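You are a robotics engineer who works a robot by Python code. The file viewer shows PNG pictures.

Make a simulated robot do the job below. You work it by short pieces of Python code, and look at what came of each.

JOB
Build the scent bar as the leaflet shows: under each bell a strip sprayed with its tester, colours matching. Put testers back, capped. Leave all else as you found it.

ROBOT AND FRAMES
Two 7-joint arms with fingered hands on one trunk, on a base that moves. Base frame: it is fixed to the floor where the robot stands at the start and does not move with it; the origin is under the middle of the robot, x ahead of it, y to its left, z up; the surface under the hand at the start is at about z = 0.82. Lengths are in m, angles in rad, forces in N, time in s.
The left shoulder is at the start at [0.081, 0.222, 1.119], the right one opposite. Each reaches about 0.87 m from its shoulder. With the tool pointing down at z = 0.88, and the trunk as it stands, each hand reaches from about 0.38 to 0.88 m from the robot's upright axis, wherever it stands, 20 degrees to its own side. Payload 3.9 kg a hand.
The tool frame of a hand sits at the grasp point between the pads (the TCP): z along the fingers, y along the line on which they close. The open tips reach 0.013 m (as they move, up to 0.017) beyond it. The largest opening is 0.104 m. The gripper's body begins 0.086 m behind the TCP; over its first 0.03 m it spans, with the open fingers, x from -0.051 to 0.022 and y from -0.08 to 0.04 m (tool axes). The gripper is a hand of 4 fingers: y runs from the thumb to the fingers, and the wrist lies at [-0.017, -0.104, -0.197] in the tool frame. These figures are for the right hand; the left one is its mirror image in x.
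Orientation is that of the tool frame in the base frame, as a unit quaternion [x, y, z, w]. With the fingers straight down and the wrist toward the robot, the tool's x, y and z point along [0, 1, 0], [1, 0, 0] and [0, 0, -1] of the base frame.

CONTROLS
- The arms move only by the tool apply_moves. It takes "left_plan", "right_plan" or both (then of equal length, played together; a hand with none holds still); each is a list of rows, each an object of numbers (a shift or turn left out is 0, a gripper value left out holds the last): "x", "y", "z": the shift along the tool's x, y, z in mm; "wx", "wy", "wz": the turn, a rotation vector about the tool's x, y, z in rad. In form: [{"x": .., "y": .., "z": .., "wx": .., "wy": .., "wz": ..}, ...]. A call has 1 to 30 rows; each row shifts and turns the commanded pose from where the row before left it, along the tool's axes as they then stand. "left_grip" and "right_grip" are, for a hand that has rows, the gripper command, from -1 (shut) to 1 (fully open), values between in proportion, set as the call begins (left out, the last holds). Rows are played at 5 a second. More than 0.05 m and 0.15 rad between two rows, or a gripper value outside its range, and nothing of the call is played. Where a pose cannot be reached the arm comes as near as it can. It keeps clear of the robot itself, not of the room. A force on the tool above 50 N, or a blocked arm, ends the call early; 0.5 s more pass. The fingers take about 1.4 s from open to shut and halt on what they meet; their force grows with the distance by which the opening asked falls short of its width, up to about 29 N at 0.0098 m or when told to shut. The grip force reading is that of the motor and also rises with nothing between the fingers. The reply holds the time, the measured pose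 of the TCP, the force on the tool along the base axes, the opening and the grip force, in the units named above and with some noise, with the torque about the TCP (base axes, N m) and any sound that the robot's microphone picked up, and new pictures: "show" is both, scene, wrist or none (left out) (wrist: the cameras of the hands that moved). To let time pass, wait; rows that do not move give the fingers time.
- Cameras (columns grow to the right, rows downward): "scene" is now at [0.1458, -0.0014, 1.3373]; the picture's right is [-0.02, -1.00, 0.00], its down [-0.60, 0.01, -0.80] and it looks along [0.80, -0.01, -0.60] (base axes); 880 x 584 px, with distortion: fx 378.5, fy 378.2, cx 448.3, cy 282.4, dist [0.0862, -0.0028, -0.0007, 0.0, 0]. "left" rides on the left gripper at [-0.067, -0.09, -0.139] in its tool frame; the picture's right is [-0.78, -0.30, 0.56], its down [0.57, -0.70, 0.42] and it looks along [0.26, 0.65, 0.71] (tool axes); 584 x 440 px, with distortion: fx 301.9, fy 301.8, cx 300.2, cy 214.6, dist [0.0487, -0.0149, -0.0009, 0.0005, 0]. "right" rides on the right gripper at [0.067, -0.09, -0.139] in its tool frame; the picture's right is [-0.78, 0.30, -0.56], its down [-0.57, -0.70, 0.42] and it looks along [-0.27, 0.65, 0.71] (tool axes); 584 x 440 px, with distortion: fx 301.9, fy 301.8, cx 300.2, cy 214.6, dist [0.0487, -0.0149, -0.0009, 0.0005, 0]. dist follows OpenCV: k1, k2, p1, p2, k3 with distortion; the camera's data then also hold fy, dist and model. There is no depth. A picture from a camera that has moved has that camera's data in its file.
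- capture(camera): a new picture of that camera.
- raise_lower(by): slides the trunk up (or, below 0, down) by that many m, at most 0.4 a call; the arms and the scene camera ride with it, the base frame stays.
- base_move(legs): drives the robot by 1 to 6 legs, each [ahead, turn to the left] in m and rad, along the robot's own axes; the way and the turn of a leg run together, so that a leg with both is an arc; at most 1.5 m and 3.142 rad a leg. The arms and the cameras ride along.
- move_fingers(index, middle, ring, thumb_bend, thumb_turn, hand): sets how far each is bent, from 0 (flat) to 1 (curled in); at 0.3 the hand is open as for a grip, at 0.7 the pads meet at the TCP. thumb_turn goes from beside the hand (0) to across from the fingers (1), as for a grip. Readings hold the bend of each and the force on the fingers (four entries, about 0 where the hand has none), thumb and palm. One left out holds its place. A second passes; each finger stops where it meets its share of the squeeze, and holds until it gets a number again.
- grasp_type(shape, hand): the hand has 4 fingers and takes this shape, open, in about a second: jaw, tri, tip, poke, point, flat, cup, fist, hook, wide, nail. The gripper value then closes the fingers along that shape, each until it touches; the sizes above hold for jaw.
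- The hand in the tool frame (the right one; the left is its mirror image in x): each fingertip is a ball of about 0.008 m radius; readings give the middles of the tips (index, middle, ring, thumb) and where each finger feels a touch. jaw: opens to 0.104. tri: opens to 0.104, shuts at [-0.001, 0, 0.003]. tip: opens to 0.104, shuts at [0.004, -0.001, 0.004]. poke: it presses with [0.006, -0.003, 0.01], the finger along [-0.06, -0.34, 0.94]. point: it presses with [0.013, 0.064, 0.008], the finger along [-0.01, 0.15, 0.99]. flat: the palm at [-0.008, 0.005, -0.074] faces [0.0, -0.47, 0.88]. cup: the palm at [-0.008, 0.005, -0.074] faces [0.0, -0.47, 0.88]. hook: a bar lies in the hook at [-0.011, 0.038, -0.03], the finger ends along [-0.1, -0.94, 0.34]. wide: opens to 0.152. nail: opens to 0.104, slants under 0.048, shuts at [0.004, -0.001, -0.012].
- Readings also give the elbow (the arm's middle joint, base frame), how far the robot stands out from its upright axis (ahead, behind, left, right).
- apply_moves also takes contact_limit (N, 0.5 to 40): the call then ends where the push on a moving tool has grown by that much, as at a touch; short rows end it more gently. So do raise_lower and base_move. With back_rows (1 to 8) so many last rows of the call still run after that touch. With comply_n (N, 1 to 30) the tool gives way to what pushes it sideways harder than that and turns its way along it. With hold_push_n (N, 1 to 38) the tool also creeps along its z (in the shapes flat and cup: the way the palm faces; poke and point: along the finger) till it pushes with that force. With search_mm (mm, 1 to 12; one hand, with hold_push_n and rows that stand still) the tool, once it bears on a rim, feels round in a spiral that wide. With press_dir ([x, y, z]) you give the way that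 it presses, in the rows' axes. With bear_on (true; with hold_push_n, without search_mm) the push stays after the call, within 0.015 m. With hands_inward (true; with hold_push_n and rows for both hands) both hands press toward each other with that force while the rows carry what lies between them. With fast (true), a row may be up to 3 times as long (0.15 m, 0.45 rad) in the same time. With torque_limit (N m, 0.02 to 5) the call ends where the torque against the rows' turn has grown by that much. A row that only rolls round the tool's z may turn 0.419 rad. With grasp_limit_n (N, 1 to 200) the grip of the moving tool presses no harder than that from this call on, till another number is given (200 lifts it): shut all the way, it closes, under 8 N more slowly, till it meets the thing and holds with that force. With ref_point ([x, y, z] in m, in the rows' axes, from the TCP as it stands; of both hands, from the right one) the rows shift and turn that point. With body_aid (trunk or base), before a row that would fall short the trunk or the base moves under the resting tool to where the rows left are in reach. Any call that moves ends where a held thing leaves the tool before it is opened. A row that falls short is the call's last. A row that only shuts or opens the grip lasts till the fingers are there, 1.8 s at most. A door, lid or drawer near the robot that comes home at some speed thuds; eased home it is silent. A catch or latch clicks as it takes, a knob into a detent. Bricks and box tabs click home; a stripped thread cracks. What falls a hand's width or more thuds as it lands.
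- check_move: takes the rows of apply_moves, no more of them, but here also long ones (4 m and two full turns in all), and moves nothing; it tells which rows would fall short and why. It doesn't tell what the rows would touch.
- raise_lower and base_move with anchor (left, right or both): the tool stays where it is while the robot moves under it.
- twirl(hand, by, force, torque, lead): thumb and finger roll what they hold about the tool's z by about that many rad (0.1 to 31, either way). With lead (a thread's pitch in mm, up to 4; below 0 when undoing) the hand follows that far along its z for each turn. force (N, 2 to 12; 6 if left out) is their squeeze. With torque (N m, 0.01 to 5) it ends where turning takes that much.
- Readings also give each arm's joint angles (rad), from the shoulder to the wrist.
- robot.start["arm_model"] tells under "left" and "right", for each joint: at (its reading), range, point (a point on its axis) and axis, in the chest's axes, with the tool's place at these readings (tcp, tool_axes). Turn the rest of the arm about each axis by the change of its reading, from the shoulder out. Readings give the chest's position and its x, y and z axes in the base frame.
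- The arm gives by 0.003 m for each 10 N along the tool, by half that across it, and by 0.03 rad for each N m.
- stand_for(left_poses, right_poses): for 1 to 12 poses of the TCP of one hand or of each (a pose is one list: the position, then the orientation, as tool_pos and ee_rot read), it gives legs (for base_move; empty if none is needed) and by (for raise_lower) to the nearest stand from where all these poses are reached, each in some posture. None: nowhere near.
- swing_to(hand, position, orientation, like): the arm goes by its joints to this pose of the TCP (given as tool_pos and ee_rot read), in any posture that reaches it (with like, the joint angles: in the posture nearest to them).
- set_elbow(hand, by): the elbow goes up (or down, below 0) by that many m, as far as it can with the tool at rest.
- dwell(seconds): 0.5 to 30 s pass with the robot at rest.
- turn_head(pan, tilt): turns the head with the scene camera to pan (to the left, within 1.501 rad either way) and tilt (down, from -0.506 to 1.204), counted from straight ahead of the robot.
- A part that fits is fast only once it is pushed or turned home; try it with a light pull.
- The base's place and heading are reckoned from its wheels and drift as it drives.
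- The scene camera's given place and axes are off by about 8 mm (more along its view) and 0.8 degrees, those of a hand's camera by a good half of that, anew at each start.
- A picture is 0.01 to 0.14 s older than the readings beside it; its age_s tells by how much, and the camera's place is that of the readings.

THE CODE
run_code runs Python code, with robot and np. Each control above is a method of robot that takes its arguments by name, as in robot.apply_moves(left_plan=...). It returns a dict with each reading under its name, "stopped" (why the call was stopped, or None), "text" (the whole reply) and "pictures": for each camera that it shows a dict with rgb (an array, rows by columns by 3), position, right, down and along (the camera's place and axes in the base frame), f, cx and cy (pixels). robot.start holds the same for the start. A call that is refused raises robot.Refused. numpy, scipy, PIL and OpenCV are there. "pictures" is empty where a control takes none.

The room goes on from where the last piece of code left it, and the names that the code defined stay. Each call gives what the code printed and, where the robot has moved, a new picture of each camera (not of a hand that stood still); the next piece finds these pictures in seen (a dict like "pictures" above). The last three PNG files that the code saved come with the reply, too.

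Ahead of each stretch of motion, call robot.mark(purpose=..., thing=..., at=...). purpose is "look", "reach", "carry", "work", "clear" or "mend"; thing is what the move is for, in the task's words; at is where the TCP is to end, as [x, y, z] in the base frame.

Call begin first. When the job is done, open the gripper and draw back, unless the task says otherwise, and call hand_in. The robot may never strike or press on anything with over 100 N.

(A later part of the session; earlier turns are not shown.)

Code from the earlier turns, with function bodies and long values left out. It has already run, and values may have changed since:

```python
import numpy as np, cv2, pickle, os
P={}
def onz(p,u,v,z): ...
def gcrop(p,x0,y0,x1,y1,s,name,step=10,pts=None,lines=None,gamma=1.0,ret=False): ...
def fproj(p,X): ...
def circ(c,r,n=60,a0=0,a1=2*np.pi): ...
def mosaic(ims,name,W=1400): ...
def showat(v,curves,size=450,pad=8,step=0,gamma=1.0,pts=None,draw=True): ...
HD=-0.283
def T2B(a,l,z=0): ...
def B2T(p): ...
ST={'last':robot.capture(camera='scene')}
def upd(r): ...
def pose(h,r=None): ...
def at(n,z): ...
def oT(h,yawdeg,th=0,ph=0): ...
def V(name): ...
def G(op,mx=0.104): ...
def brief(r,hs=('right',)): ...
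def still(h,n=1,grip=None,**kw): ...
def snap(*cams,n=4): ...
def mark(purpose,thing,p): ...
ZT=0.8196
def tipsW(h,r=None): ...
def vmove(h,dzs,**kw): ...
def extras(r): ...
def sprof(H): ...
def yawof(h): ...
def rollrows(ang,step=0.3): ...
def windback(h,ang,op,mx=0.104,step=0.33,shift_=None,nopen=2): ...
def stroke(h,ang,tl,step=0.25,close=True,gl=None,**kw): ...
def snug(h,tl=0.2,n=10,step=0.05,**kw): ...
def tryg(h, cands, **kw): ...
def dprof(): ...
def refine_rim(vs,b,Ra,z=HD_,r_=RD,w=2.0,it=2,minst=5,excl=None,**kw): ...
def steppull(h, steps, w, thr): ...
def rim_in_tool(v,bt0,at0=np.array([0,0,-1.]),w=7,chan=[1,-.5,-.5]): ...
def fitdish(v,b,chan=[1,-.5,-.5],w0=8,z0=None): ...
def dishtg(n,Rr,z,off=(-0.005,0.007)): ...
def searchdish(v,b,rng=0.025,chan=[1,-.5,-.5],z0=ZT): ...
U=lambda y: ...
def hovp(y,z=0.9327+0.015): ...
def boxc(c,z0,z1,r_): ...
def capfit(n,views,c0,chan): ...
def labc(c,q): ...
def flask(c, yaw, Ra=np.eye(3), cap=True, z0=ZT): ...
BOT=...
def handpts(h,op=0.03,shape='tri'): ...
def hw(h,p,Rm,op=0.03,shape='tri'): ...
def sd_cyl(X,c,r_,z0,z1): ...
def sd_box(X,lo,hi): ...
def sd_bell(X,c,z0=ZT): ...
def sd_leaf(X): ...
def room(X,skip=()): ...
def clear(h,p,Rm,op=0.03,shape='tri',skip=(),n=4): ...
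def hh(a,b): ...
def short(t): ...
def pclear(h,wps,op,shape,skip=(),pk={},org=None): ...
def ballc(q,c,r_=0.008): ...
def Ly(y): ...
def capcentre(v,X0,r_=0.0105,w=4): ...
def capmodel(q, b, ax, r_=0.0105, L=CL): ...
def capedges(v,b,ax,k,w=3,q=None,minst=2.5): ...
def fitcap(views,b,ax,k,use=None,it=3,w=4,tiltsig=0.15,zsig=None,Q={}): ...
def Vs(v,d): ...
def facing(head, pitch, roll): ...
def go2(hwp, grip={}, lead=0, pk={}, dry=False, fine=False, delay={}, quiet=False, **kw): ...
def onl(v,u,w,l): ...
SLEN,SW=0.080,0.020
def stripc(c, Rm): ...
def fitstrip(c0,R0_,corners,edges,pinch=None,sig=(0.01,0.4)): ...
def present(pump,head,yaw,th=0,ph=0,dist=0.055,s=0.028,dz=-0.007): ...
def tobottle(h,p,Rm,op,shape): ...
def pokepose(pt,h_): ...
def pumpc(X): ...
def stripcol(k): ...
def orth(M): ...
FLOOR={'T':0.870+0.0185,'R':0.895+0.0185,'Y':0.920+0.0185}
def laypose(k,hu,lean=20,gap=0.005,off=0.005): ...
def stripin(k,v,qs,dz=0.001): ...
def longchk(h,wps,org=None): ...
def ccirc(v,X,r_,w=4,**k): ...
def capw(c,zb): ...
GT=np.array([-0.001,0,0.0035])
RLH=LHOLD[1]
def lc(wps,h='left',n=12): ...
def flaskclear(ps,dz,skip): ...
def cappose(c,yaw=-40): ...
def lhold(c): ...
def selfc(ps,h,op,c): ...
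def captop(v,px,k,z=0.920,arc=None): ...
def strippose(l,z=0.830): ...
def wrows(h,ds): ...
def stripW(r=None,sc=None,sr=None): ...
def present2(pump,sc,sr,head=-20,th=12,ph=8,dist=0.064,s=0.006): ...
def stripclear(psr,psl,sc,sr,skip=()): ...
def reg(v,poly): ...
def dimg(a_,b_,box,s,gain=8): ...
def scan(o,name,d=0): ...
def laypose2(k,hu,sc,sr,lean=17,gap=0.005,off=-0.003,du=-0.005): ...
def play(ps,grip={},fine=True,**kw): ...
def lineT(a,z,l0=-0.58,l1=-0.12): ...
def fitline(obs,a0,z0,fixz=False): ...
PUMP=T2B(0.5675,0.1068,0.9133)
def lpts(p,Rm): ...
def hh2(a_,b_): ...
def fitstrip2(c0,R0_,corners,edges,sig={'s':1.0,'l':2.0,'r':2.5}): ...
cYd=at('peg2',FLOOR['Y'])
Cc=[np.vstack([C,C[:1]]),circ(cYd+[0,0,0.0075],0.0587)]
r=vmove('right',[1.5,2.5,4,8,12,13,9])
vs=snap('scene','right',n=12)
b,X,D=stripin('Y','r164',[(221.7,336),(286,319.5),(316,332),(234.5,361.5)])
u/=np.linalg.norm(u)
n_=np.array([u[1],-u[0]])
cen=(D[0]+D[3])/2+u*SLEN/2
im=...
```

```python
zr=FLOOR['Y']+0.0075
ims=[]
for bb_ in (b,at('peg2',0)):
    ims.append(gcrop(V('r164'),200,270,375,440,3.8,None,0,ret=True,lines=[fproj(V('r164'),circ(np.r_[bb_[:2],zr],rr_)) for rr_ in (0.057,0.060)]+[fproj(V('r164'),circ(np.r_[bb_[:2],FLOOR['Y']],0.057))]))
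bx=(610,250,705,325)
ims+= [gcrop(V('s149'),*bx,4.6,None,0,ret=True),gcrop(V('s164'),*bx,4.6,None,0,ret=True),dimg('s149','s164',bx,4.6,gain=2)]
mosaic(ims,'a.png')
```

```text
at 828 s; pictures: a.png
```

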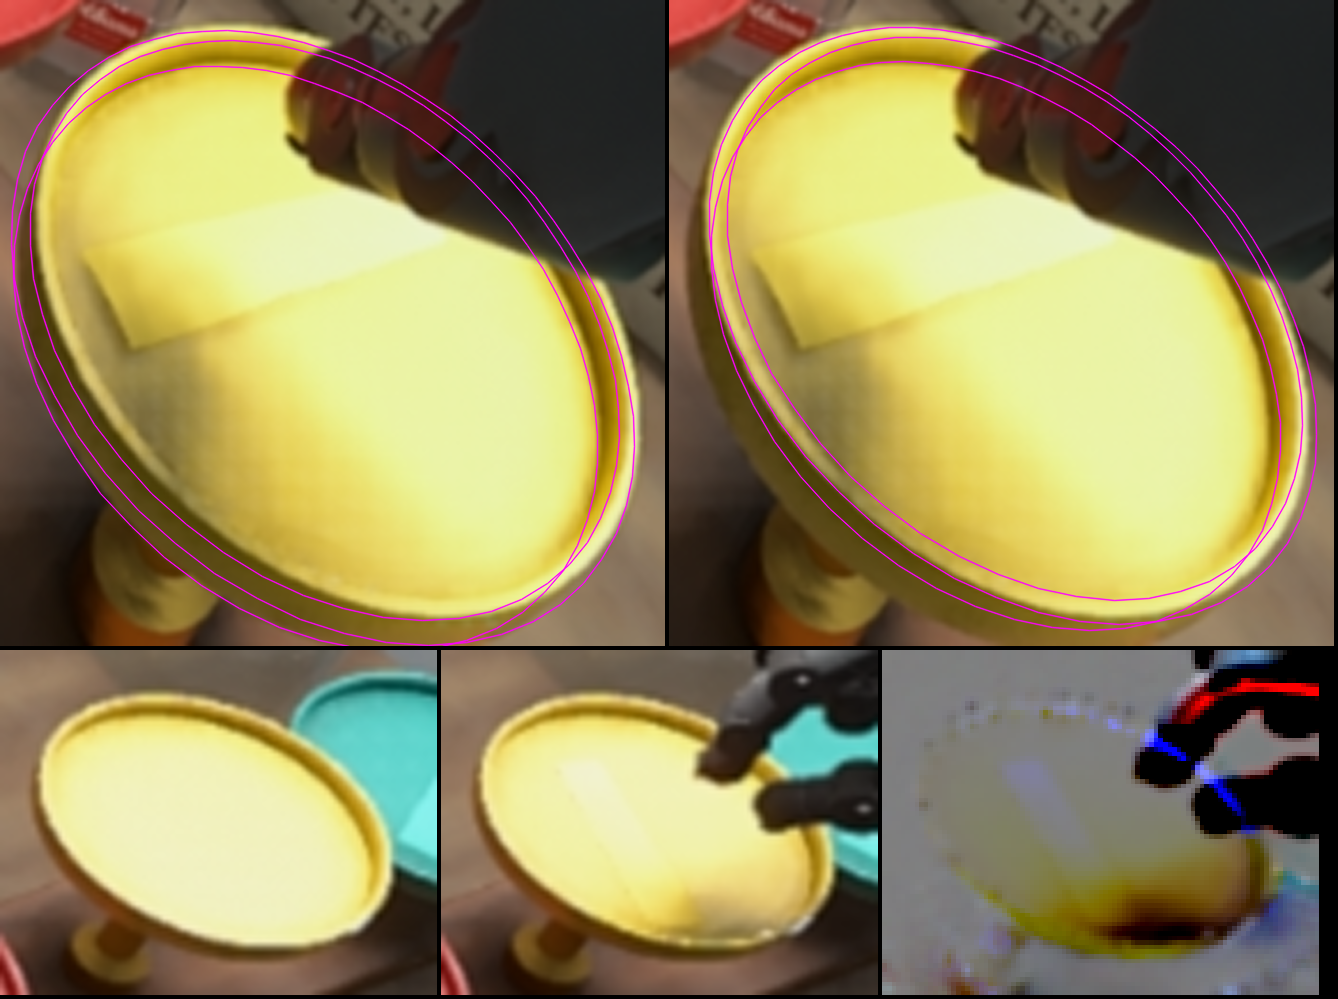

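```python
import inspect
vs=snap('scene','right','left')
from PIL import Image
for v in vs: Image.fromarray(V(v)['rgb'].astype(np.uint8)).save('v_%s.png'%v[0])
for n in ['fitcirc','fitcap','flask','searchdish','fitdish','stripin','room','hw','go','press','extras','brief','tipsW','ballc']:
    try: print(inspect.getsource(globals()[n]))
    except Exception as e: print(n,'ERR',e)
```

```text
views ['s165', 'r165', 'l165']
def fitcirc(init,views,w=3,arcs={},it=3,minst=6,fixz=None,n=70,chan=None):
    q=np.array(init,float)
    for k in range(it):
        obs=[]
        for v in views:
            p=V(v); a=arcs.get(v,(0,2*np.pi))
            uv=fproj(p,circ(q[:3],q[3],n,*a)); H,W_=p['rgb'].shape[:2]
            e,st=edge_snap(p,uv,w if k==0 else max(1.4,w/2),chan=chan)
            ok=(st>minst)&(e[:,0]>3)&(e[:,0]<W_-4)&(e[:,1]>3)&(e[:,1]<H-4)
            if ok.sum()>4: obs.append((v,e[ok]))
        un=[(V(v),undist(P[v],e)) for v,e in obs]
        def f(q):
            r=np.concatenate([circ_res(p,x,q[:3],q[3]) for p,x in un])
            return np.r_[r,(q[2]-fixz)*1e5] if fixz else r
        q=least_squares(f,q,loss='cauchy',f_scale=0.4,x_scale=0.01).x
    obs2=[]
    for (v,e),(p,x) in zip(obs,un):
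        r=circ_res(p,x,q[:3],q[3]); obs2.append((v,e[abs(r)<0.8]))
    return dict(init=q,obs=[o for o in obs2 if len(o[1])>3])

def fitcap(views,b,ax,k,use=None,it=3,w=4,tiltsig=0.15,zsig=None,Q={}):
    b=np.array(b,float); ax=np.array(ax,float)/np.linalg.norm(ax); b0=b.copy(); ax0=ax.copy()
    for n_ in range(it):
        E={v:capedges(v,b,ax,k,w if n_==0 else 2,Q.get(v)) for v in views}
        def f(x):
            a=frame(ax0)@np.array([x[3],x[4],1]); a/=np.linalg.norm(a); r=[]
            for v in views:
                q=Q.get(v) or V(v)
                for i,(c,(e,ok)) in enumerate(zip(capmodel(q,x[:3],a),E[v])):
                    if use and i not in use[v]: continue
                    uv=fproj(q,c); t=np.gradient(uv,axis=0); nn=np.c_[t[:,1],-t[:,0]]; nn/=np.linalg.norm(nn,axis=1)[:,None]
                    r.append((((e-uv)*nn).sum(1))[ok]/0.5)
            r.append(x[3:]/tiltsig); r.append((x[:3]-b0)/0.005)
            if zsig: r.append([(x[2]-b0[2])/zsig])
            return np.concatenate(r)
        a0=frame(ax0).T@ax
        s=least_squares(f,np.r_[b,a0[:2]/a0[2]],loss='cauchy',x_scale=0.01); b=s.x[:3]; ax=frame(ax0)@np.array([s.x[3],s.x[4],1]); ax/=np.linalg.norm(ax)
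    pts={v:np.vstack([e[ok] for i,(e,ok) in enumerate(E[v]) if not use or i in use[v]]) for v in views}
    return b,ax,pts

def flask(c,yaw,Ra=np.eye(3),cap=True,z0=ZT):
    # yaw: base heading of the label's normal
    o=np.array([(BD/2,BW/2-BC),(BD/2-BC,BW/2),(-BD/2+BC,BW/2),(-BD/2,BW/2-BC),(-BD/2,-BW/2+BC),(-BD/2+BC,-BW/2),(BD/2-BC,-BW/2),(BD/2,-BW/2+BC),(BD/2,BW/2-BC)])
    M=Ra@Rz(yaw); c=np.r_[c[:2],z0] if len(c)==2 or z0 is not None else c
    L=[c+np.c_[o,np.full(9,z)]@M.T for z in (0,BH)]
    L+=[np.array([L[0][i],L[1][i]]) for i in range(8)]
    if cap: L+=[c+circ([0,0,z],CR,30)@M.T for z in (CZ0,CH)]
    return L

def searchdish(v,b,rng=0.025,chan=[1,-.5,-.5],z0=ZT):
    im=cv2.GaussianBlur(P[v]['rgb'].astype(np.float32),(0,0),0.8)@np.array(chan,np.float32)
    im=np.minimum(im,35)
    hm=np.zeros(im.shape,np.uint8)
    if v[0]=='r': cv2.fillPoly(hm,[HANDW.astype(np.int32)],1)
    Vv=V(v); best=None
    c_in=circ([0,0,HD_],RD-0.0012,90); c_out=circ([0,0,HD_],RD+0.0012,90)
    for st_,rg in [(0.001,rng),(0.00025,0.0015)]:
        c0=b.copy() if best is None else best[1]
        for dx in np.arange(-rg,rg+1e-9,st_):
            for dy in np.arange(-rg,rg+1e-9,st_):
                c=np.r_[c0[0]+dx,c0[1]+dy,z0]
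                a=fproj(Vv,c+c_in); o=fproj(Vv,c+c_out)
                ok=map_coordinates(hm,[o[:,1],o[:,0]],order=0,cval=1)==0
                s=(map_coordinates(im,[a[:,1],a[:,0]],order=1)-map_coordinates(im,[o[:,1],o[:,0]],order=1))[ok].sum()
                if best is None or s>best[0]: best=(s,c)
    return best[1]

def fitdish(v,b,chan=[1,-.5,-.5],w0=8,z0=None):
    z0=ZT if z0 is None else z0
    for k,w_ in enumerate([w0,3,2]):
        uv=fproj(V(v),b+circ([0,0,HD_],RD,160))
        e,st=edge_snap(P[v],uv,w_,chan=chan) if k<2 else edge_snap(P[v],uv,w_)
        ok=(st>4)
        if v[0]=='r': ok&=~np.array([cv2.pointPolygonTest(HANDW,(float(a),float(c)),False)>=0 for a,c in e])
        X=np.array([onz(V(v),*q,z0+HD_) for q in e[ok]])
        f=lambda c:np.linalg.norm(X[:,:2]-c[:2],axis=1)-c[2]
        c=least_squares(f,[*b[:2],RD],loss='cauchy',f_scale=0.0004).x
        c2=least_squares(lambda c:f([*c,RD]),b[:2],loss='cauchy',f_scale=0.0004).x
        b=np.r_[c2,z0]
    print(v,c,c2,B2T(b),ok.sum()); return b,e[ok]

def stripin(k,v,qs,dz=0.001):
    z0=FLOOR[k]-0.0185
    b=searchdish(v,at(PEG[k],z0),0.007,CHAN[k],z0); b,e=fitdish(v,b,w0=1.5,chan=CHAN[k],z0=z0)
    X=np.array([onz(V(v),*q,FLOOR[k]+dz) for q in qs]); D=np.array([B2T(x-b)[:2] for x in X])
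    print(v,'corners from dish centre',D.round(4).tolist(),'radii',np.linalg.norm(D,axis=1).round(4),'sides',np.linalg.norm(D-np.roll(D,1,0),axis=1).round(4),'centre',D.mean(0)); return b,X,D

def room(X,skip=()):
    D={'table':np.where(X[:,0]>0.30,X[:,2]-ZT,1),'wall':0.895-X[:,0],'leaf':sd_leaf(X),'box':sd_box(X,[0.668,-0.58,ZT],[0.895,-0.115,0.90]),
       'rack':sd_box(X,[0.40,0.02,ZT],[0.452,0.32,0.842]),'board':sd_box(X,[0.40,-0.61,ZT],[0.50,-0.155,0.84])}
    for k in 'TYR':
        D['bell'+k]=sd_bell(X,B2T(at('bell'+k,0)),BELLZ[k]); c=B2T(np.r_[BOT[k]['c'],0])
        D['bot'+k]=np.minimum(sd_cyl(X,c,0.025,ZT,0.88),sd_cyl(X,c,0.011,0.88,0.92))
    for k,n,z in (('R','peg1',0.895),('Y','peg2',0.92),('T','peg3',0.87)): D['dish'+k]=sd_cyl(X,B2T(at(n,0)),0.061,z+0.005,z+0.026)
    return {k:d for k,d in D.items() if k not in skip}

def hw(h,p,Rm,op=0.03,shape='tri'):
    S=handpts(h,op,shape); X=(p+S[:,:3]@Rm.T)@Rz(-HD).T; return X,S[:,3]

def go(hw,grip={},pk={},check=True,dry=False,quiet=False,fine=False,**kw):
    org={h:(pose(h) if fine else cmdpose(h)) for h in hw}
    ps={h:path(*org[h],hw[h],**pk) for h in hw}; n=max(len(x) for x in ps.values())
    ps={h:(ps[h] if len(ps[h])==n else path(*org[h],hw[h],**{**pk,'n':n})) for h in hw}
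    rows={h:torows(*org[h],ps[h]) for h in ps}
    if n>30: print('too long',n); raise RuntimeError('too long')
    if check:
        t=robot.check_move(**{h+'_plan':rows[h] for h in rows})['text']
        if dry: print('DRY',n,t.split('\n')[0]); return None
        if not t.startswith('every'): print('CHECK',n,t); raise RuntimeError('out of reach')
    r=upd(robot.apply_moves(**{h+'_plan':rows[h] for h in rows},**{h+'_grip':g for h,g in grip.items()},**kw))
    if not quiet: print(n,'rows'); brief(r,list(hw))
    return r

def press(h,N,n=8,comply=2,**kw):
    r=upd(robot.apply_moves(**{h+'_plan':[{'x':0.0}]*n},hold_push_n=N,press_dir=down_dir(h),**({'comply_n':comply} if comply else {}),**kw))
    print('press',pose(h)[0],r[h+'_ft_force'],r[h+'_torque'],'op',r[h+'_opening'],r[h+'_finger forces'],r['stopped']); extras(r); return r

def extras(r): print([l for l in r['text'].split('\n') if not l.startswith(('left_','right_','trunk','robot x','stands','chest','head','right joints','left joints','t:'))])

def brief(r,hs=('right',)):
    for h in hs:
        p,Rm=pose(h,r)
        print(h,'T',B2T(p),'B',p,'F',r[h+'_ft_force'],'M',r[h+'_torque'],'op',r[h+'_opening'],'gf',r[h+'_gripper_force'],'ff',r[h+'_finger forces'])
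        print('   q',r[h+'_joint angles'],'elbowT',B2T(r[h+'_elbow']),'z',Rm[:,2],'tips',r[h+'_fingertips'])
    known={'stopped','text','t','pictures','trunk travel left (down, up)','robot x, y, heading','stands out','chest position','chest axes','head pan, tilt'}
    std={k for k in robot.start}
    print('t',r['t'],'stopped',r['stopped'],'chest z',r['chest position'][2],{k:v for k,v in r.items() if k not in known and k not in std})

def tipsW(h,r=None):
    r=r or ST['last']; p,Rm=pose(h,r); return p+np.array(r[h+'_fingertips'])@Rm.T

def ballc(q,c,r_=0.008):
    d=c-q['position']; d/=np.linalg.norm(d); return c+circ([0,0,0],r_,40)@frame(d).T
at 828 s; pictures: v_s.png, v_r.png, v_l.png
```

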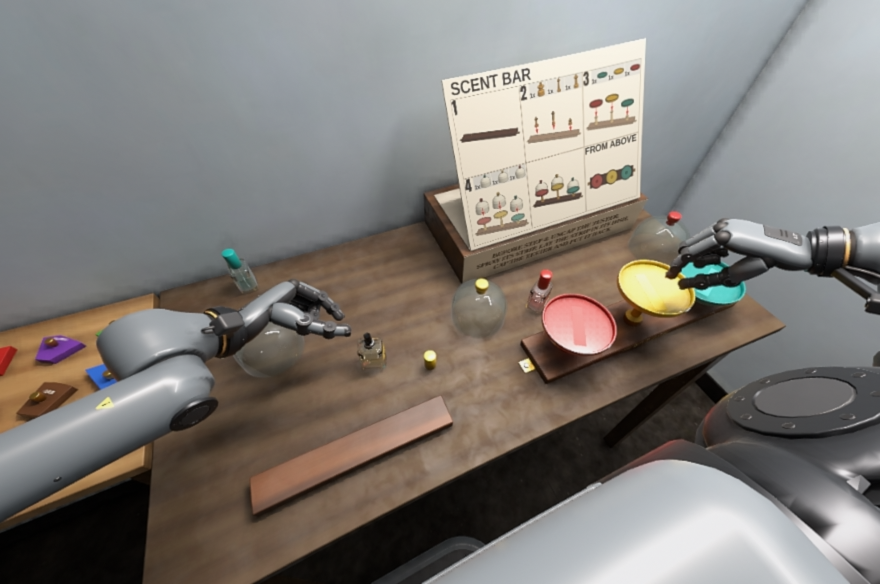

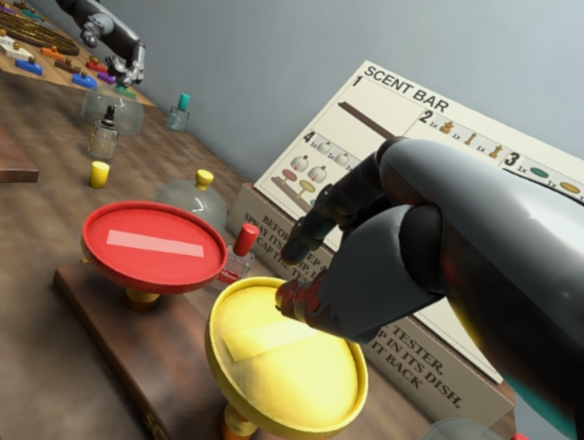

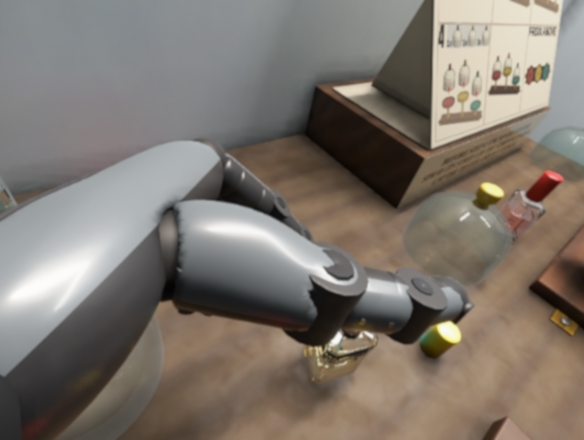

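```python
for v,px in (('l165',(447,332)),('s165',(430,354)),('r165',(101,166))):
    q=captop(v,px,'Y',z=0.8566); print(v,B2T(q[:3]),q[3])
capY=T2B(0.522,0.013,ZT)
ims=[showat(v,capw(capY,ZT),size=400,pad=12) for v in ('l165','s165','r165')]
ims+=[showat(v,flask(np.r_[PUMP[:2]],HD+np.radians(-20),cap=False)+[circ(PUMP,0.006)],size=400,pad=12) for v in ('l165','s165','r165')]
mosaic(ims,'m.png',1300)
brief(ST['last'],['left','right'])
print(RLH, oT('right',-40,15))
```

```text
l165 [0.5197 0.0161 0.8566] 0.010654559933423265
s165 [0.5228 0.0149 0.8566] 0.009968345494953826
r165 [0.5205 0.0128 0.8566] 0.011282147349587943
left T [0.5907 0.1503 0.9464] B [ 0.6092 -0.0206  0.9464] F [-0.9, -0.4, 1.0] M [0.02, -0.01, 0.01] op 0.061 gf 0.1 ff [0.0, 0.0, 0.0, 0.1, 0.1, 0.1]
   q [0.764, 1.045, -1.264, 2.035, 0.901, -0.305, 1.236] elbowT [0.3379 0.5996 1.1639] z [-0.4316 -0.5923 -0.6804] tips [[-0.0072, 0.0084, 0.0037], [0.0109, -0.0031, -0.046], [0.0298, -0.0073, -0.0534], [-0.0568, -0.0479, -0.0098]]
right T [ 0.4226 -0.3659  1.0048] B [ 0.3036 -0.4693  1.0048] F [-0.6, 1.2, 0.2] M [-0.02, -0.03, 0.01] op 0.0106 gf 0.1 ff [0.0, 0.0, 0.0, 0.0, 0.0, 0.0]
   q [0.56, 2.121, -1.815, 1.721, 0.628, 1.215, 0.773] elbowT [ 0.1464 -0.326   1.3807] z [ 0.3917  0.3328 -0.8578] tips [[0.0083, 0.013, 0.0036], [-0.0119, -0.0043, -0.0457], [-0.03, -0.0064, -0.0543], [0.0001, -0.0136, 0.0029]]
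t 828.2 stopped None chest z 1.26 {"right joints allow a turn about the tool's z of": [4.014, -4.712]}
[[ 0.4016  0.8076 -0.4318]
 [ 0.5497 -0.5897 -0.5917]
 [-0.7325  0.0003 -0.6808]] [[ 0.8028  0.5561  0.2151]
 [ 0.5371 -0.8311  0.1439]
 [ 0.2588  0.     -0.9659]]
at 828 s; pictures: m.png
```

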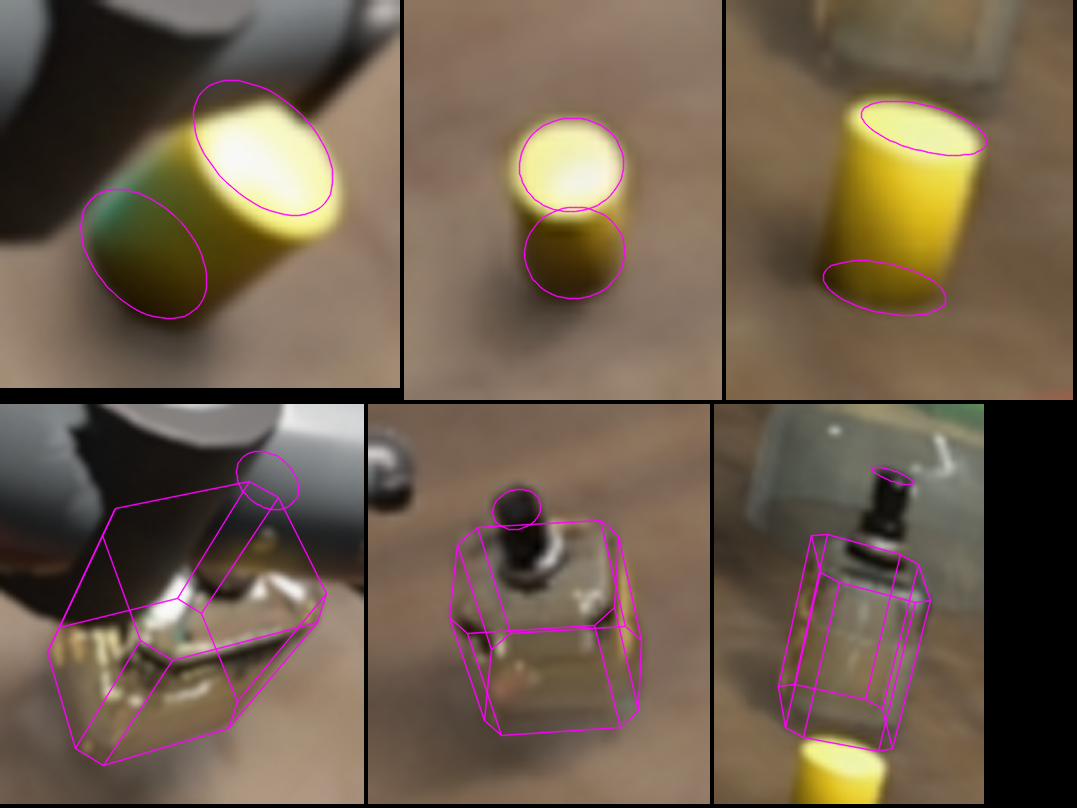

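```python
capB=T2B(0.522,0.0135,ZT); Rc=oT('right',-40,15)
pc=capB+[0,0,0.0205]-Rc@GT
hov=pc+T2B(-0.005,-0.02,0.085)
print(B2T(hov))
for name,w in [('direct',[(hov,Rc)]),('a',[(T2B(0.50,-0.17,1.015),oT('right',0,25,0)),(hov,Rc)]),('b',[(T2B(0.53,-0.15,1.02),oT('right',-5,25,0)),(hov,Rc)]),('c',[(T2B(0.56,-0.12,1.02),oT('right',-10,25,0)),(hov,Rc)])]:
    print(name,longchk('right',w),pclear('right',w,0.011,'tip'))
```

```text
[ 0.517  -0.0065  0.9287]
direct right hand would fall short: row 15, 16, 17, 18, 19, 20, 21, 22, 23, 24, 25, 26, 27, 28, 30 (row 15: joint 4, 5 at its end (1 is at the shoulder); short by 0.008 m and 0. [('dishR', 30), ('dishY', 33), ('bellY', 63), ('botR', 82)]
a right hand would fall short: row 27, 28, 29 (row 27: joint 1, 2, 4 at its end (1 is at the shoulder); short by 0.009 m and 0.035 rad; another posture of the arm reaches t [('dishY', 43), ('bellY', 63), ('dishR', 72), ('rack', 95)]
b right hand would fall short: row 27, 28, 29 (row 27: joint 1, 2 at its end (1 is at the shoulder); short by 0.009 m and 0.035 rad; another posture of the arm reaches the  [('dishY', 43), ('bellY', 61), ('dishR', 75), ('rack', 95)]
c right hand would fall short: row 23, 24, 26 (row 23: joint 3, 4 at its end (1 is at the shoulder); short by 0.016 m and 0.052 rad; another posture of the arm reaches the  [('dishY', 43), ('bellY', 58), ('dishR', 74), ('rack', 95)]
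at 828 s; pictures: scene
```

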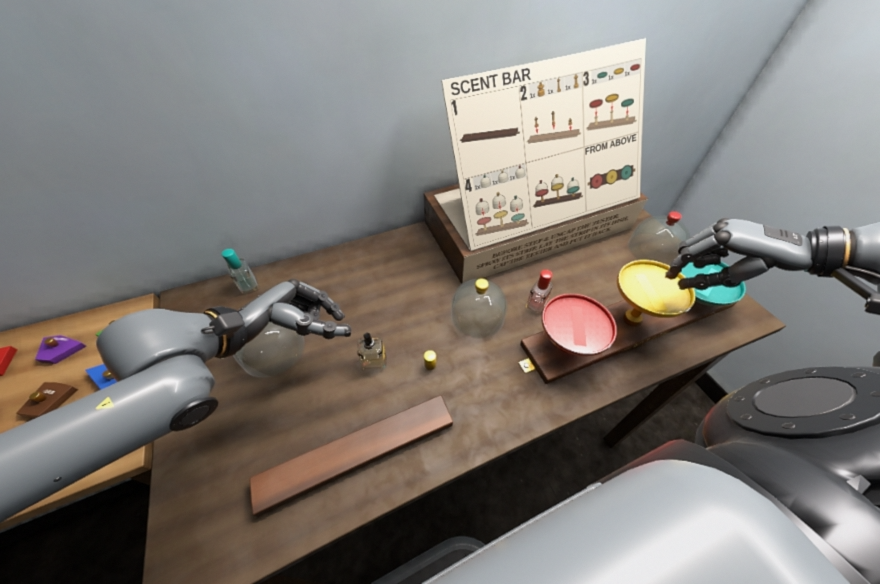

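```python
for k in list(P)[-150:]:
    if k[0]=='r' and 'state' in P[k]:
        s=P[k]['state']; p,Rm=pose('right',s); T=B2T(p)
        if abs(T[0]-0.53)<0.06 and abs(T[1])<0.13 and T[2]<0.96: print(k,s['t'],T,s['right_joint angles'],B2T(s['right_elbow']))
print(robot.start['arm_model']['right'])
```

```text
r102 601.9 [ 0.5231 -0.0024  0.928 ] [0.101, 0.909, -0.885, 2.412, -0.079, -1.625, 1.915] [ 0.2117 -0.2749  1.0722]
r103 607.1 [0.5229 0.0179 0.8443] [0.091, 0.817, -1.026, 2.173, -0.222, -1.464, 2.0] [ 0.2058 -0.2531  1.0467]
r104 609.4 [0.5231 0.0181 0.8447] [0.091, 0.817, -1.026, 2.173, -0.222, -1.466, 2.0] [ 0.2058 -0.2531  1.0467]
r105 611.7 [0.5729 0.1062 0.9469] [0.417, 0.532, -1.012, 2.149, -0.061, -1.831, 1.899] [ 0.3006 -0.1746  1.0325]
r113 646.1 [0.5725 0.106  0.8683] [0.419, 0.792, -0.819, 2.002, 1.002, -0.998, -0.262] [ 0.2988 -0.2426  1.0739]
r114 651.6 [0.5735 0.1056 0.93  ] [0.138, 0.222, -0.812, 2.037, -0.4, -1.721, 1.56] [ 0.2277 -0.1032  0.9808]
r115 653.2 [0.5688 0.1054 0.9083] [0.096, 0.243, -0.834, 2.016, -0.426, -1.655, 1.599] [ 0.2113 -0.1075  0.979 ]
r116 657.2 [0.5702 0.1054 0.9571] [0.159, 0.211, -0.806, 2.1, -0.403, -1.787, 1.531] [ 0.2313 -0.0988  0.9808]
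r117 661.6 [0.5242 0.016  0.8437] [-0.148, 0.815, -0.541, 2.199, 0.513, -0.878, 0.522] [ 0.1508 -0.2613  1.0517]
r135 717.7 [ 0.5201 -0.0019  0.9304] [-0.012, 0.775, -0.796, 2.398, -0.176, -1.621, 1.766] [ 0.181  -0.2471  1.0371]
r136 725.8 [0.523  0.0174 0.8427] [-0.017, 0.698, -0.916, 2.149, -0.291, -1.457, 1.874] [ 0.1771 -0.2304  1.0221]
r137 728.0 [0.5702 0.1047 0.9453] [0.318, 0.433, -0.934, 2.126, -0.175, -1.827, 1.78] [ 0.2752 -0.1555  1.0081]
r139 744.5 [0.5708 0.1071 0.9045] [0.661, 1.004, -1.035, 2.098, 1.114, -0.848, -0.089] [ 0.3329 -0.2696  1.1451]
r140 747.8 [0.5703 0.1088 0.8676] [0.623, 0.956, -1.075, 2.025, 1.063, -0.796, -0.122] [ 0.3315 -0.2661  1.1315]
r145 768.1 [0.5703 0.1065 0.867 ] [0.168, 0.541, -0.922, 2.049, -0.154, -1.363, 1.536] [ 0.2319 -0.188   1.0071]
r146 772.2 [0.5679 0.1069 0.9303] [0.229, 0.361, -0.902, 2.084, -0.283, -1.766, 1.712] [ 0.2497 -0.1353  0.9906]
r147 774.0 [0.5705 0.1054 0.9088] [0.204, 0.372, -0.913, 2.04, -0.297, -1.705, 1.735] [ 0.246  -0.1446  0.9933]
r148 777.9 [0.5705 0.1036 0.9557] [0.26, 0.349, -0.874, 2.128, -0.262, -1.831, 1.674] [ 0.2618 -0.1328  0.9963]
r149 782.5 [0.5262 0.0154 0.8434] [-0.063, 0.965, -0.66, 2.203, 0.487, -0.791, 0.696] [ 0.1707 -0.2887  1.0802]
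{'at': [0.54646, 0.16476, -0.20839, 2.09963, 0.0836, -1.96105, 0.40701], 'range': [[-1.15192, 2.96706], [-0.40143, 2.56563], [-2.56563, 2.56563], [0.03491, 2.51327], [-2.86234, 2.86234], [-2.00713, 2.00713], [-3.00197, 3.00197]], 'point': [[0.0698, -0.1536, 0.0001], [0.0805, -0.2222, 0.0029], [0.1252, -0.2327, -0.0707], [0.2539, -0.2468, -0.2291], [0.3285, -0.2047, -0.1553], [0.4521, -0.1764, 0.0482], [0.4852, -0.1764, 0.0043]], 'axis': [[-0.0001, -0.9554, 0.2955], [-0.8543, -0.1535, -0.4966], [0.5151, -0.1214, -0.8485], [0.2452, -0.9277, 0.2816], [0.4493, 0.3661, 0.8149], [0.3161, -0.9183, 0.2383], [0.6018, 0.0, -0.7986]], 'slides': [False, False, False, False, False, False, False], 'tcp': [0.5565, -0.1596, -0.1483], 'tool_axes': [[0.0, 1.0, 0.0], [1.0, 0.0, 0.0], [0.0, 0.0, -1.0]]}
at 828 s; pictures: none, as the robot has not moved
```

```python
import itertools
res=[]
for a,l,z,yw,th in itertools.product([0.50,0.56,0.60],[-0.25,-0.12],[1.0],[-30,-5,20],[15,35]):
    w=[(T2B(a,l,z),oT('right',yw,th,0)),(hov,Rc)]
    t=longchk('right',w)
    print(a,l,z,yw,th,t[:110])
```

```text
0.5 -0.25 1.0 -30 15 right hand would fall short: row 27, 28, 29 (row 27: joint 1, 2, 4 at its end (1 is at the shoulder); short by
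0.5 -0.25 1.0 -30 35 right hand would fall short: row 20, 21, 22, 23, 24, 25, 26, 27, 28, 29 (row 20: joint 2, 4, 5 at its end (1 i
0.5 -0.25 1.0 -5 15 right hand would fall short: row 27, 28, 29 (row 27: joint 1, 2 at its end (1 is at the shoulder); short by 0.
0.5 -0.25 1.0 -5 35 right hand would fall short: row 23, 24, 25, 27 (row 23: joint 3, 4 at its end (1 is at the shoulder); short b
0.5 -0.25 1.0 20 15 right hand would fall short: row 27, 28, 29 (row 27: joint 1, 2 at its end (1 is at the shoulder); short by 0.
0.5 -0.25 1.0 20 35 right hand would fall short: row 24, 25, 27 (row 24: joint 3, 4 at its end (1 is at the shoulder); short by 0.
0.5 -0.12 1.0 -30 15 right hand would fall short: row 19, 20, 21, 22, 23, 24, 26 (row 19: joint 4, 7 at its end (1 is at the should
0.5 -0.12 1.0 -30 35 right hand would fall short: row 16, 17, 18, 19, 20, 21, 22, 23, 24, 25, 26, 27, 28, 29 (row 16: joint 2, 3, 4
0.5 -0.12 1.0 -5 15 right hand would fall short: row 26, 27, 28 (row 26: joint 1, 2, 4 at its end (1 is at the shoulder); short by
0.5 -0.12 1.0 -5 35 right hand would fall short: row 21, 22, 23, 24, 25, 26, 27 (row 21: joint 3, 4 at its end (1 is at the should
0.5 -0.12 1.0 20 15 right hand would fall short: row 26, 27, 28 (row 26: joint 1, 2 at its end (1 is at the shoulder); short by 0.
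0.5 -0.12 1.0 20 35 right hand would fall short: row 23, 24, 25, 27 (row 23: joint 3, 4 at its end (1 is at the shoulder); short b
0.56 -0.25 1.0 -30 15 right hand would fall short: row 24, 25 (row 24: joint 3, 4 at its end (1 is at the shoulder); short by 0.012 
0.56 -0.25 1.0 -30 35 right hand would fall short: row 25, 27 (row 25: joint 3, 4 at its end (1 is at the shoulder); short by 0.011 
0.56 -0.25 1.0 -5 15 every row is in reach
0.56 -0.25 1.0 -5 35 right hand would fall short: row 26 (row 26: joint 3, 4 at its end (1 is at the shoulder); short by 0.007 m an
0.56 -0.25 1.0 20 15 every row is in reach
0.56 -0.25 1.0 20 35 every row is in reach
0.56 -0.12 1.0 -30 15 right hand would fall short: row 22, 23, 24, 26 (row 22: joint 3, 4 at its end (1 is at the shoulder); short b
0.56 -0.12 1.0 -30 35 right hand would fall short: row 20, 21, 22, 23, 24, 25, 26, 27, 28, 30 (row 20: joint 2, 5 at its end (1 is a
0.56 -0.12 1.0 -5 15 right hand would fall short: row 24, 27 (row 24: joint 3, 4 at its end (1 is at the shoulder); short by 0.012 
0.56 -0.12 1.0 -5 35 right hand would fall short: row 19, 20, 21, 22, 23, 24, 25, 26, 27, 28, 30 (row 19: joint 2, 5 at its end (1 
0.56 -0.12 1.0 20 15 right hand would fall short: row 26, 27, 28 (row 26: joint 1, 2 at its end (1 is at the shoulder); short by 0.
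0.56 -0.12 1.0 20 35 right hand would fall short: row 27, 28 (row 27: joint 1, 2 at its end (1 is at the shoulder); short by 0.007 
0.6 -0.25 1.0 -30 15 every row is in reach
0.6 -0.25 1.0 -30 35 right hand would fall short: row 19, 20, 21, 22, 23, 24, 25, 26, 27, 28, 30 (row 19: joint 2, 5 at its end (1 
0.6 -0.25 1.0 -5 15 every row is in reach
0.6 -0.25 1.0 -5 35 every row is in reach
0.6 -0.25 1.0 20 15 every row is in reach
0.6 -0.25 1.0 20 35 every row is in reach
0.6 -0.12 1.0 -30 15 every row is in reach
0.6 -0.12 1.0 -30 35 right hand would fall short: row 19, 20, 21, 22, 23, 24, 25, 26, 27, 28, 30 (row 19: joint 2, 5 at its end (1 
0.6 -0.12 1.0 -5 15 every row is in reach
0.6 -0.12 1.0 -5 35 every row is in reach
0.6 -0.12 1.0 20 15 right hand would fall short: row 26, 27, 28 (row 26: joint 1, 2 at its end (1 is at the shoulder); short by 0.
0.6 -0.12 1.0 20 35 right hand would fall short: row 19, 20, 21, 22, 23 (row 19: joint 3, 7 at its end (1 is at the shoulder); sho
at 828 s; pictures: scene
```

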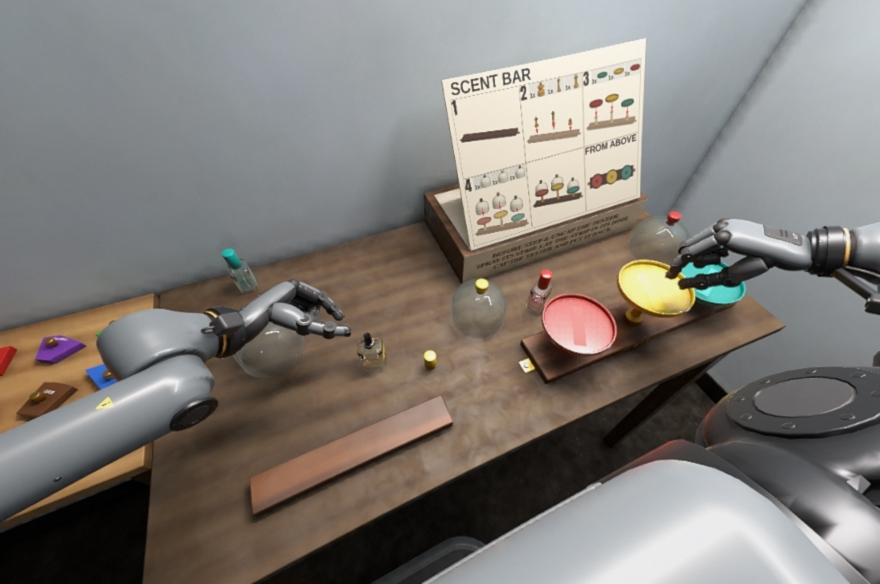

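```python
w=[(T2B(0.575,-0.24,1.01),oT('right',0,18,0)),(T2B(0.54,-0.07,0.985),None),(hov,Rc)]
print(longchk('right',w),pclear('right',w,0.011,'tip'))
ps=go2({'right':w},dry=True,pk=dict(v=0.2,w=0.6,rad=0.06))
w2=[(T2B(0.575,-0.24,1.01),oT('right',0,18,0)),(hov,Rc)]
print(longchk('right',w2),pclear('right',w2,0.011,'tip'))
ps=go2({'right':w2},dry=True,pk=dict(v=0.2,w=0.6,rad=0.06))
```

```text
every row is in reach [('dishY', 43), ('bellY', 59), ('dishR', 76), ('botR', 78)]
DRY 15 every row is in reach
every row is in reach [('bellY', 35), ('dishY', 43), ('dishR', 71), ('botR', 73)]
DRY 14 every row is in reach
at 828 s; pictures: scene
```

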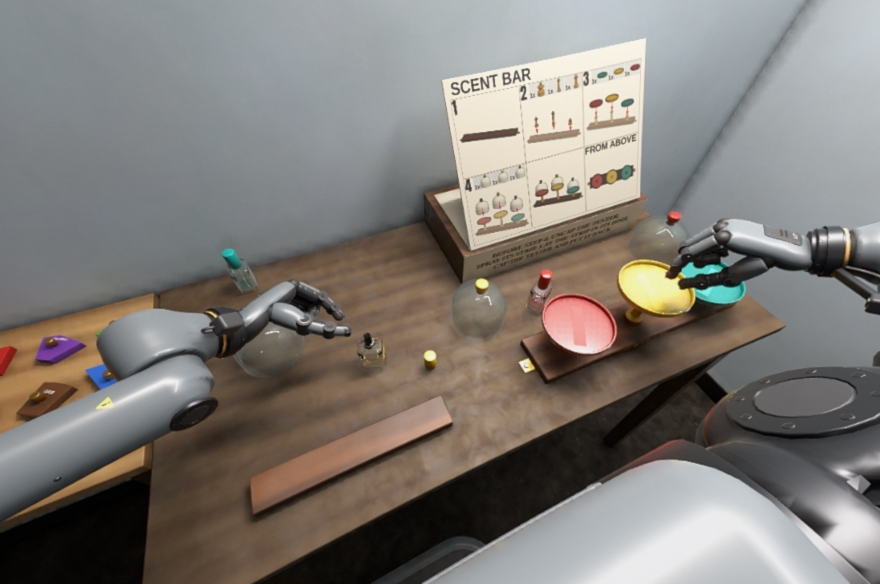

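```python
mark('reach','cap of the yellow tester',pc)
r=go2({'right':w},pk=dict(v=0.2,w=0.6,rad=0.06))
r=upd(robot.grasp_type(shape='tri',hand='right'))
r=upd(robot.grasp_type(shape='tri',hand='left'))
brief(r,['left','right'])
vs=snap('scene','right','left')
```

```text
15 rows
right T [ 0.5177 -0.0078  0.9288] B [ 0.4949 -0.152   0.9288] F [-0.2, -0.4, 1.0] M [-0.04, 0.0, -0.01] op 0.0105 gf 0.2 ff [0.0, 0.0, 0.0, 0.1, 0.0, 0.0]
   q [-0.08, 0.702, -0.74, 2.395, -0.225, -1.613, 1.682] elbowT [ 0.1586 -0.2332  1.0212] z [ 0.2185  0.1406 -0.9657] tips [[0.0083, 0.013, 0.0036], [-0.0119, -0.0043, -0.0457], [-0.03, -0.0064, -0.0543], [0.0001, -0.0136, 0.0029]]
t 832.8 stopped None chest z 1.26 {"right joints allow a turn about the tool's z of": [0.524, -1.571]}
left T [0.5907 0.1502 0.9463] B [ 0.6092 -0.0207  0.9463] F [-0.1, -0.1, -0.2] M [-0.01, 0.0, -0.02] op 0.0998 gf 0.0 ff [0.1, 0.0, 0.0, 0.0, 0.0, 0.0]
   q [0.785, 1.052, -1.29, 2.033, 0.88, -0.29, 1.264] elbowT [0.3423 0.5982 1.1692] z [-0.4316 -0.5923 -0.6804] tips [[-0.0118, 0.0575, 0.0028], [0.0116, 0.0539, 0.0047], [0.0298, -0.0073, -0.0534], [-0.0022, -0.0594, 0.0008]]
right T [ 0.518 -0.008  0.929] B [ 0.4952 -0.1523  0.929 ] F [-0.2, -0.3, 0.6] M [0.02, 0.03, 0.05] op 0.0938 gf 0.0 ff [0.0, 0.1, 0.1, 0.0, 0.0, 0.0]
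   q [-0.082, 0.702, -0.738, 2.396, -0.223, -1.613, 1.681] elbowT [ 0.1642 -0.2331  1.0249] z [ 0.2177  0.1427 -0.9655] tips [[0.0119, 0.0591, 0.0033], [-0.0106, 0.0599, 0.0034], [-0.03, -0.0064, -0.0543], [-0.0001, -0.0599, 0.0009]]
t 834.8 stopped None chest z 1.26 {}
views ['s166', 'r166', 'l166']
at 838 s; pictures: scene, right, left
```

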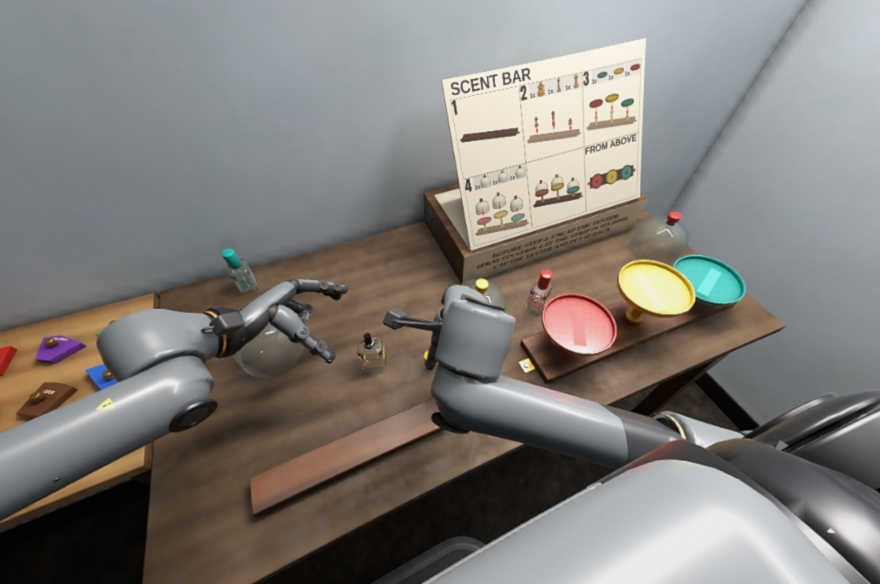

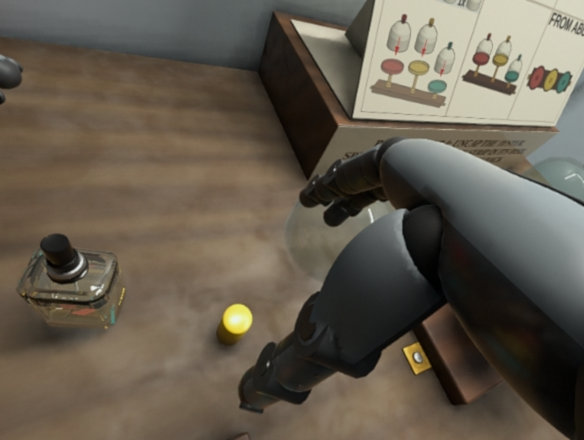

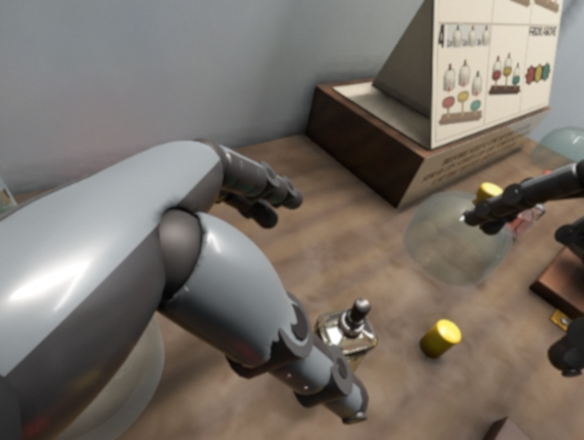

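```python
for v,px in (('r166',(237,319)),('l166',(448,331))):
    q=captop(v,px,'Y',z=0.8566); print('cap',v,B2T(q[:3]),q[3])
pp={}
for v,px in (('r166',(54,243)),('l166',(362,305)),('s166',(367,337))):
    X=onz(V(v),*px,0.9133); q=ccirc(v,X,0.006,w=3); pp[v]=q[:3]; print('pump',v,B2T(X),B2T(q[:3]),q[3])
ims=[showat(v,[circ(pp[v],0.006)]+flask(pp[v][:2],HD+np.radians(-18),cap=False),size=420,pad=12) for v in pp]
ims+=[showat(v,capw(capB,ZT),size=400,pad=12) for v in ('r166','l166')]
ims+=[showat('s166',[circ(at('peg2',FLOOR['Y']+0.0075),0.059)],size=420,pad=6,draw=False,step=10,gamma=2.5)]
mosaic(ims,'m.png',1300)
```

```text
cap r166 [0.5192 0.0133 0.8566] 0.010610853031158473
cap l166 [0.5204 0.0154 0.8566] 0.010903754410230048
pump r166 [0.5665 0.105  0.9133] [0.5668 0.105  0.9133] 0.0055013927895102375
pump l166 [0.5676 0.1076 0.9133] [0.5671 0.1068 0.9133] 0.005020288533942846
pump s166 [0.5651 0.1068 0.9133] [0.5687 0.1066 0.9133] 0.005310609236131588
at 838 s; pictures: m.png
```

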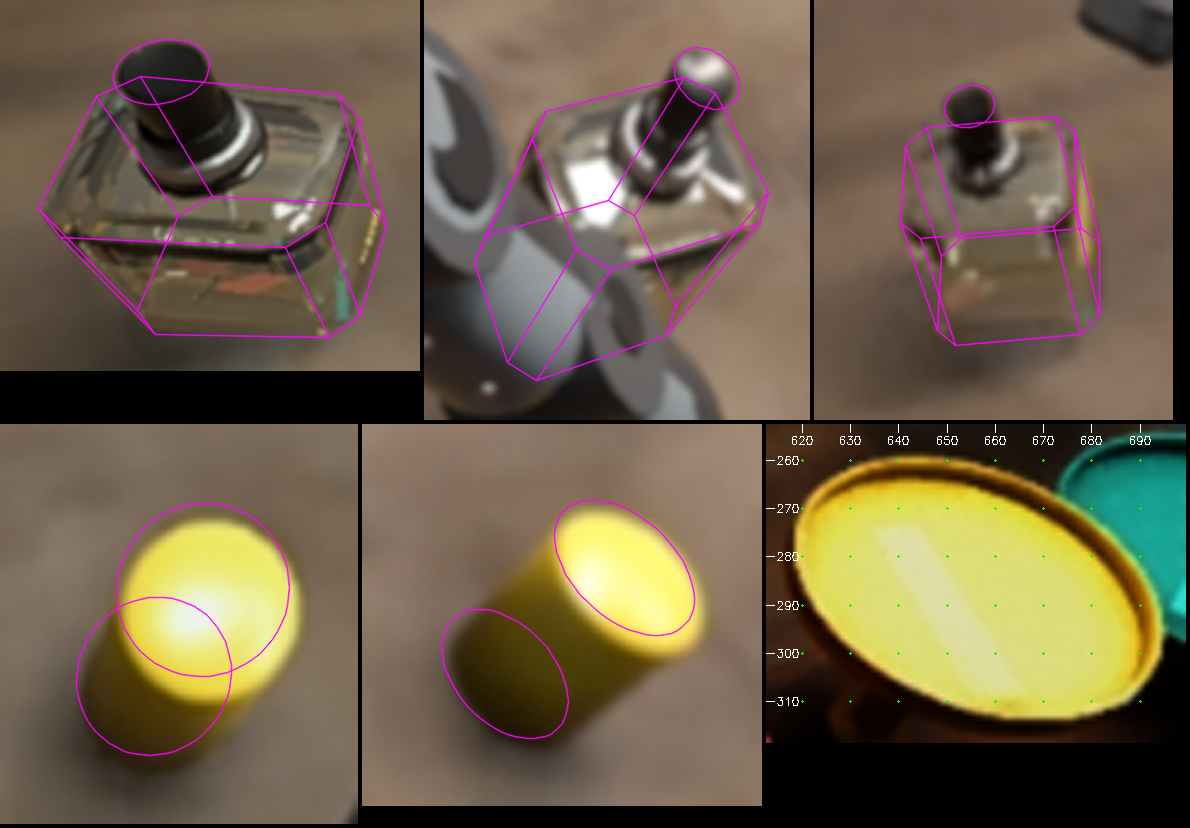

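```python
capB=T2B(0.5218,0.0145,ZT); pc=capB+[0,0,0.0205]-Rc@GT
PUMP=T2B(0.567,0.106,0.9133)
pl=T2B(0.567+0.0025,0.106+0.0025,0.8523)
wl=[(pl+T2B(0.008,0.022,0.035),RLH),(pl,RLH)]
wr=[(pc+T2B(0,0,0.035),Rc),(pc,Rc)]
BOT['Y']['c']=PUMP[:2].copy()
print(pclear('left',wl,0.06,'tri'),pclear('right',wr,0.046,'tri'))
print(hh(('left',pl,RLH,0.06,'tri'),('right',pc,Rc,0.046,'tri')))
ps=go2({'left':wl,'right':wr},dry=True,pk=dict(v=0.09,w=0.5,rad=0.02))
```

```text
[('botY', 4), ('table', 15), ('bellT', 35), ('rack', 74)] [('table', 10), ('rack', 33), ('bellY', 40), ('botY', 66)]
(55, 64, 64)
DRY 7 every row is in reach
at 841 s; pictures: scene
```

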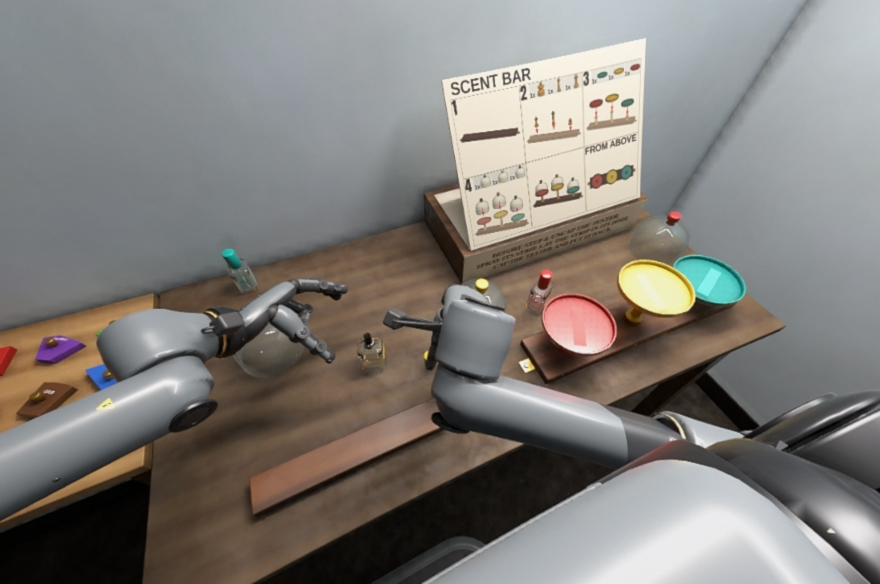

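```python
mark('reach','yellow tester and its cap',pc)
r=go2({'left':wl,'right':wr},grip={'left':G(0.06),'right':G(0.046)},pk=dict(v=0.08,w=0.5,rad=0.02))
vs=snap('right','left')
print(B2T(tipsW('left').T).T if False else [B2T(t) for t in tipsW('left')],[B2T(t) for t in tipsW('right')])
```

```text
8 rows
left T [0.5682 0.109  0.8518] B [ 0.576  -0.054   0.8518] F [-0.2, -0.6, -0.3] M [-0.02, 0.02, -0.01] op 0.0609 gf 0.1 ff [0.0, 0.1, 0.0, 0.0, 0.0, 0.0]
   q [0.564, 0.785, -1.253, 1.824, 0.637, -0.283, 1.239] elbowT [0.321  0.5545 1.0804] z [-0.4316 -0.5923 -0.6804] tips [[-0.01, 0.0381, 0.0044], [0.0117, 0.0389, 0.0034], [0.0298, -0.0073, -0.0534], [0.0005, -0.0392, 0.0036]]
right T [0.5217 0.0149 0.8451] B [ 0.5051 -0.1314  0.8451] F [-0.1, 1.2, -0.3] M [0.02, 0.01, -0.03] op 0.0461 gf 0.0 ff [0.1, 0.1, 0.0, 0.0, 0.1, 0.1]
   q [-0.087, 0.644, -0.852, 2.154, -0.339, -1.433, 1.796] elbowT [ 0.1575 -0.2154  1.0146] z [ 0.2177  0.1427 -0.9655] tips [[0.0099, 0.0313, 0.0037], [-0.0106, 0.0294, 0.004], [-0.03, -0.0064, -0.0543], [0.0003, -0.0315, 0.0039]]
t 843.9 stopped None chest z 1.2609 {"left joints allow a turn about the tool's z of": [2.269, -2.618], "right joints allow a turn about the tool's z of": [1.047, -6.283]}
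views ['r167', 'l167']
[array([0.6005, 0.0865, 0.8562]), array([0.6066, 0.1008, 0.841 ]), array([0.5816, 0.1673, 0.8663]), array([0.5306, 0.1202, 0.8489])] [array([0.5524, 0.0028, 0.8442]), array([ 0.5383, -0.0111,  0.8385]), array([ 0.489 , -0.0139,  0.8897]), array([0.4984, 0.0361, 0.8413])]
at 844 s; pictures: scene, right, left
```

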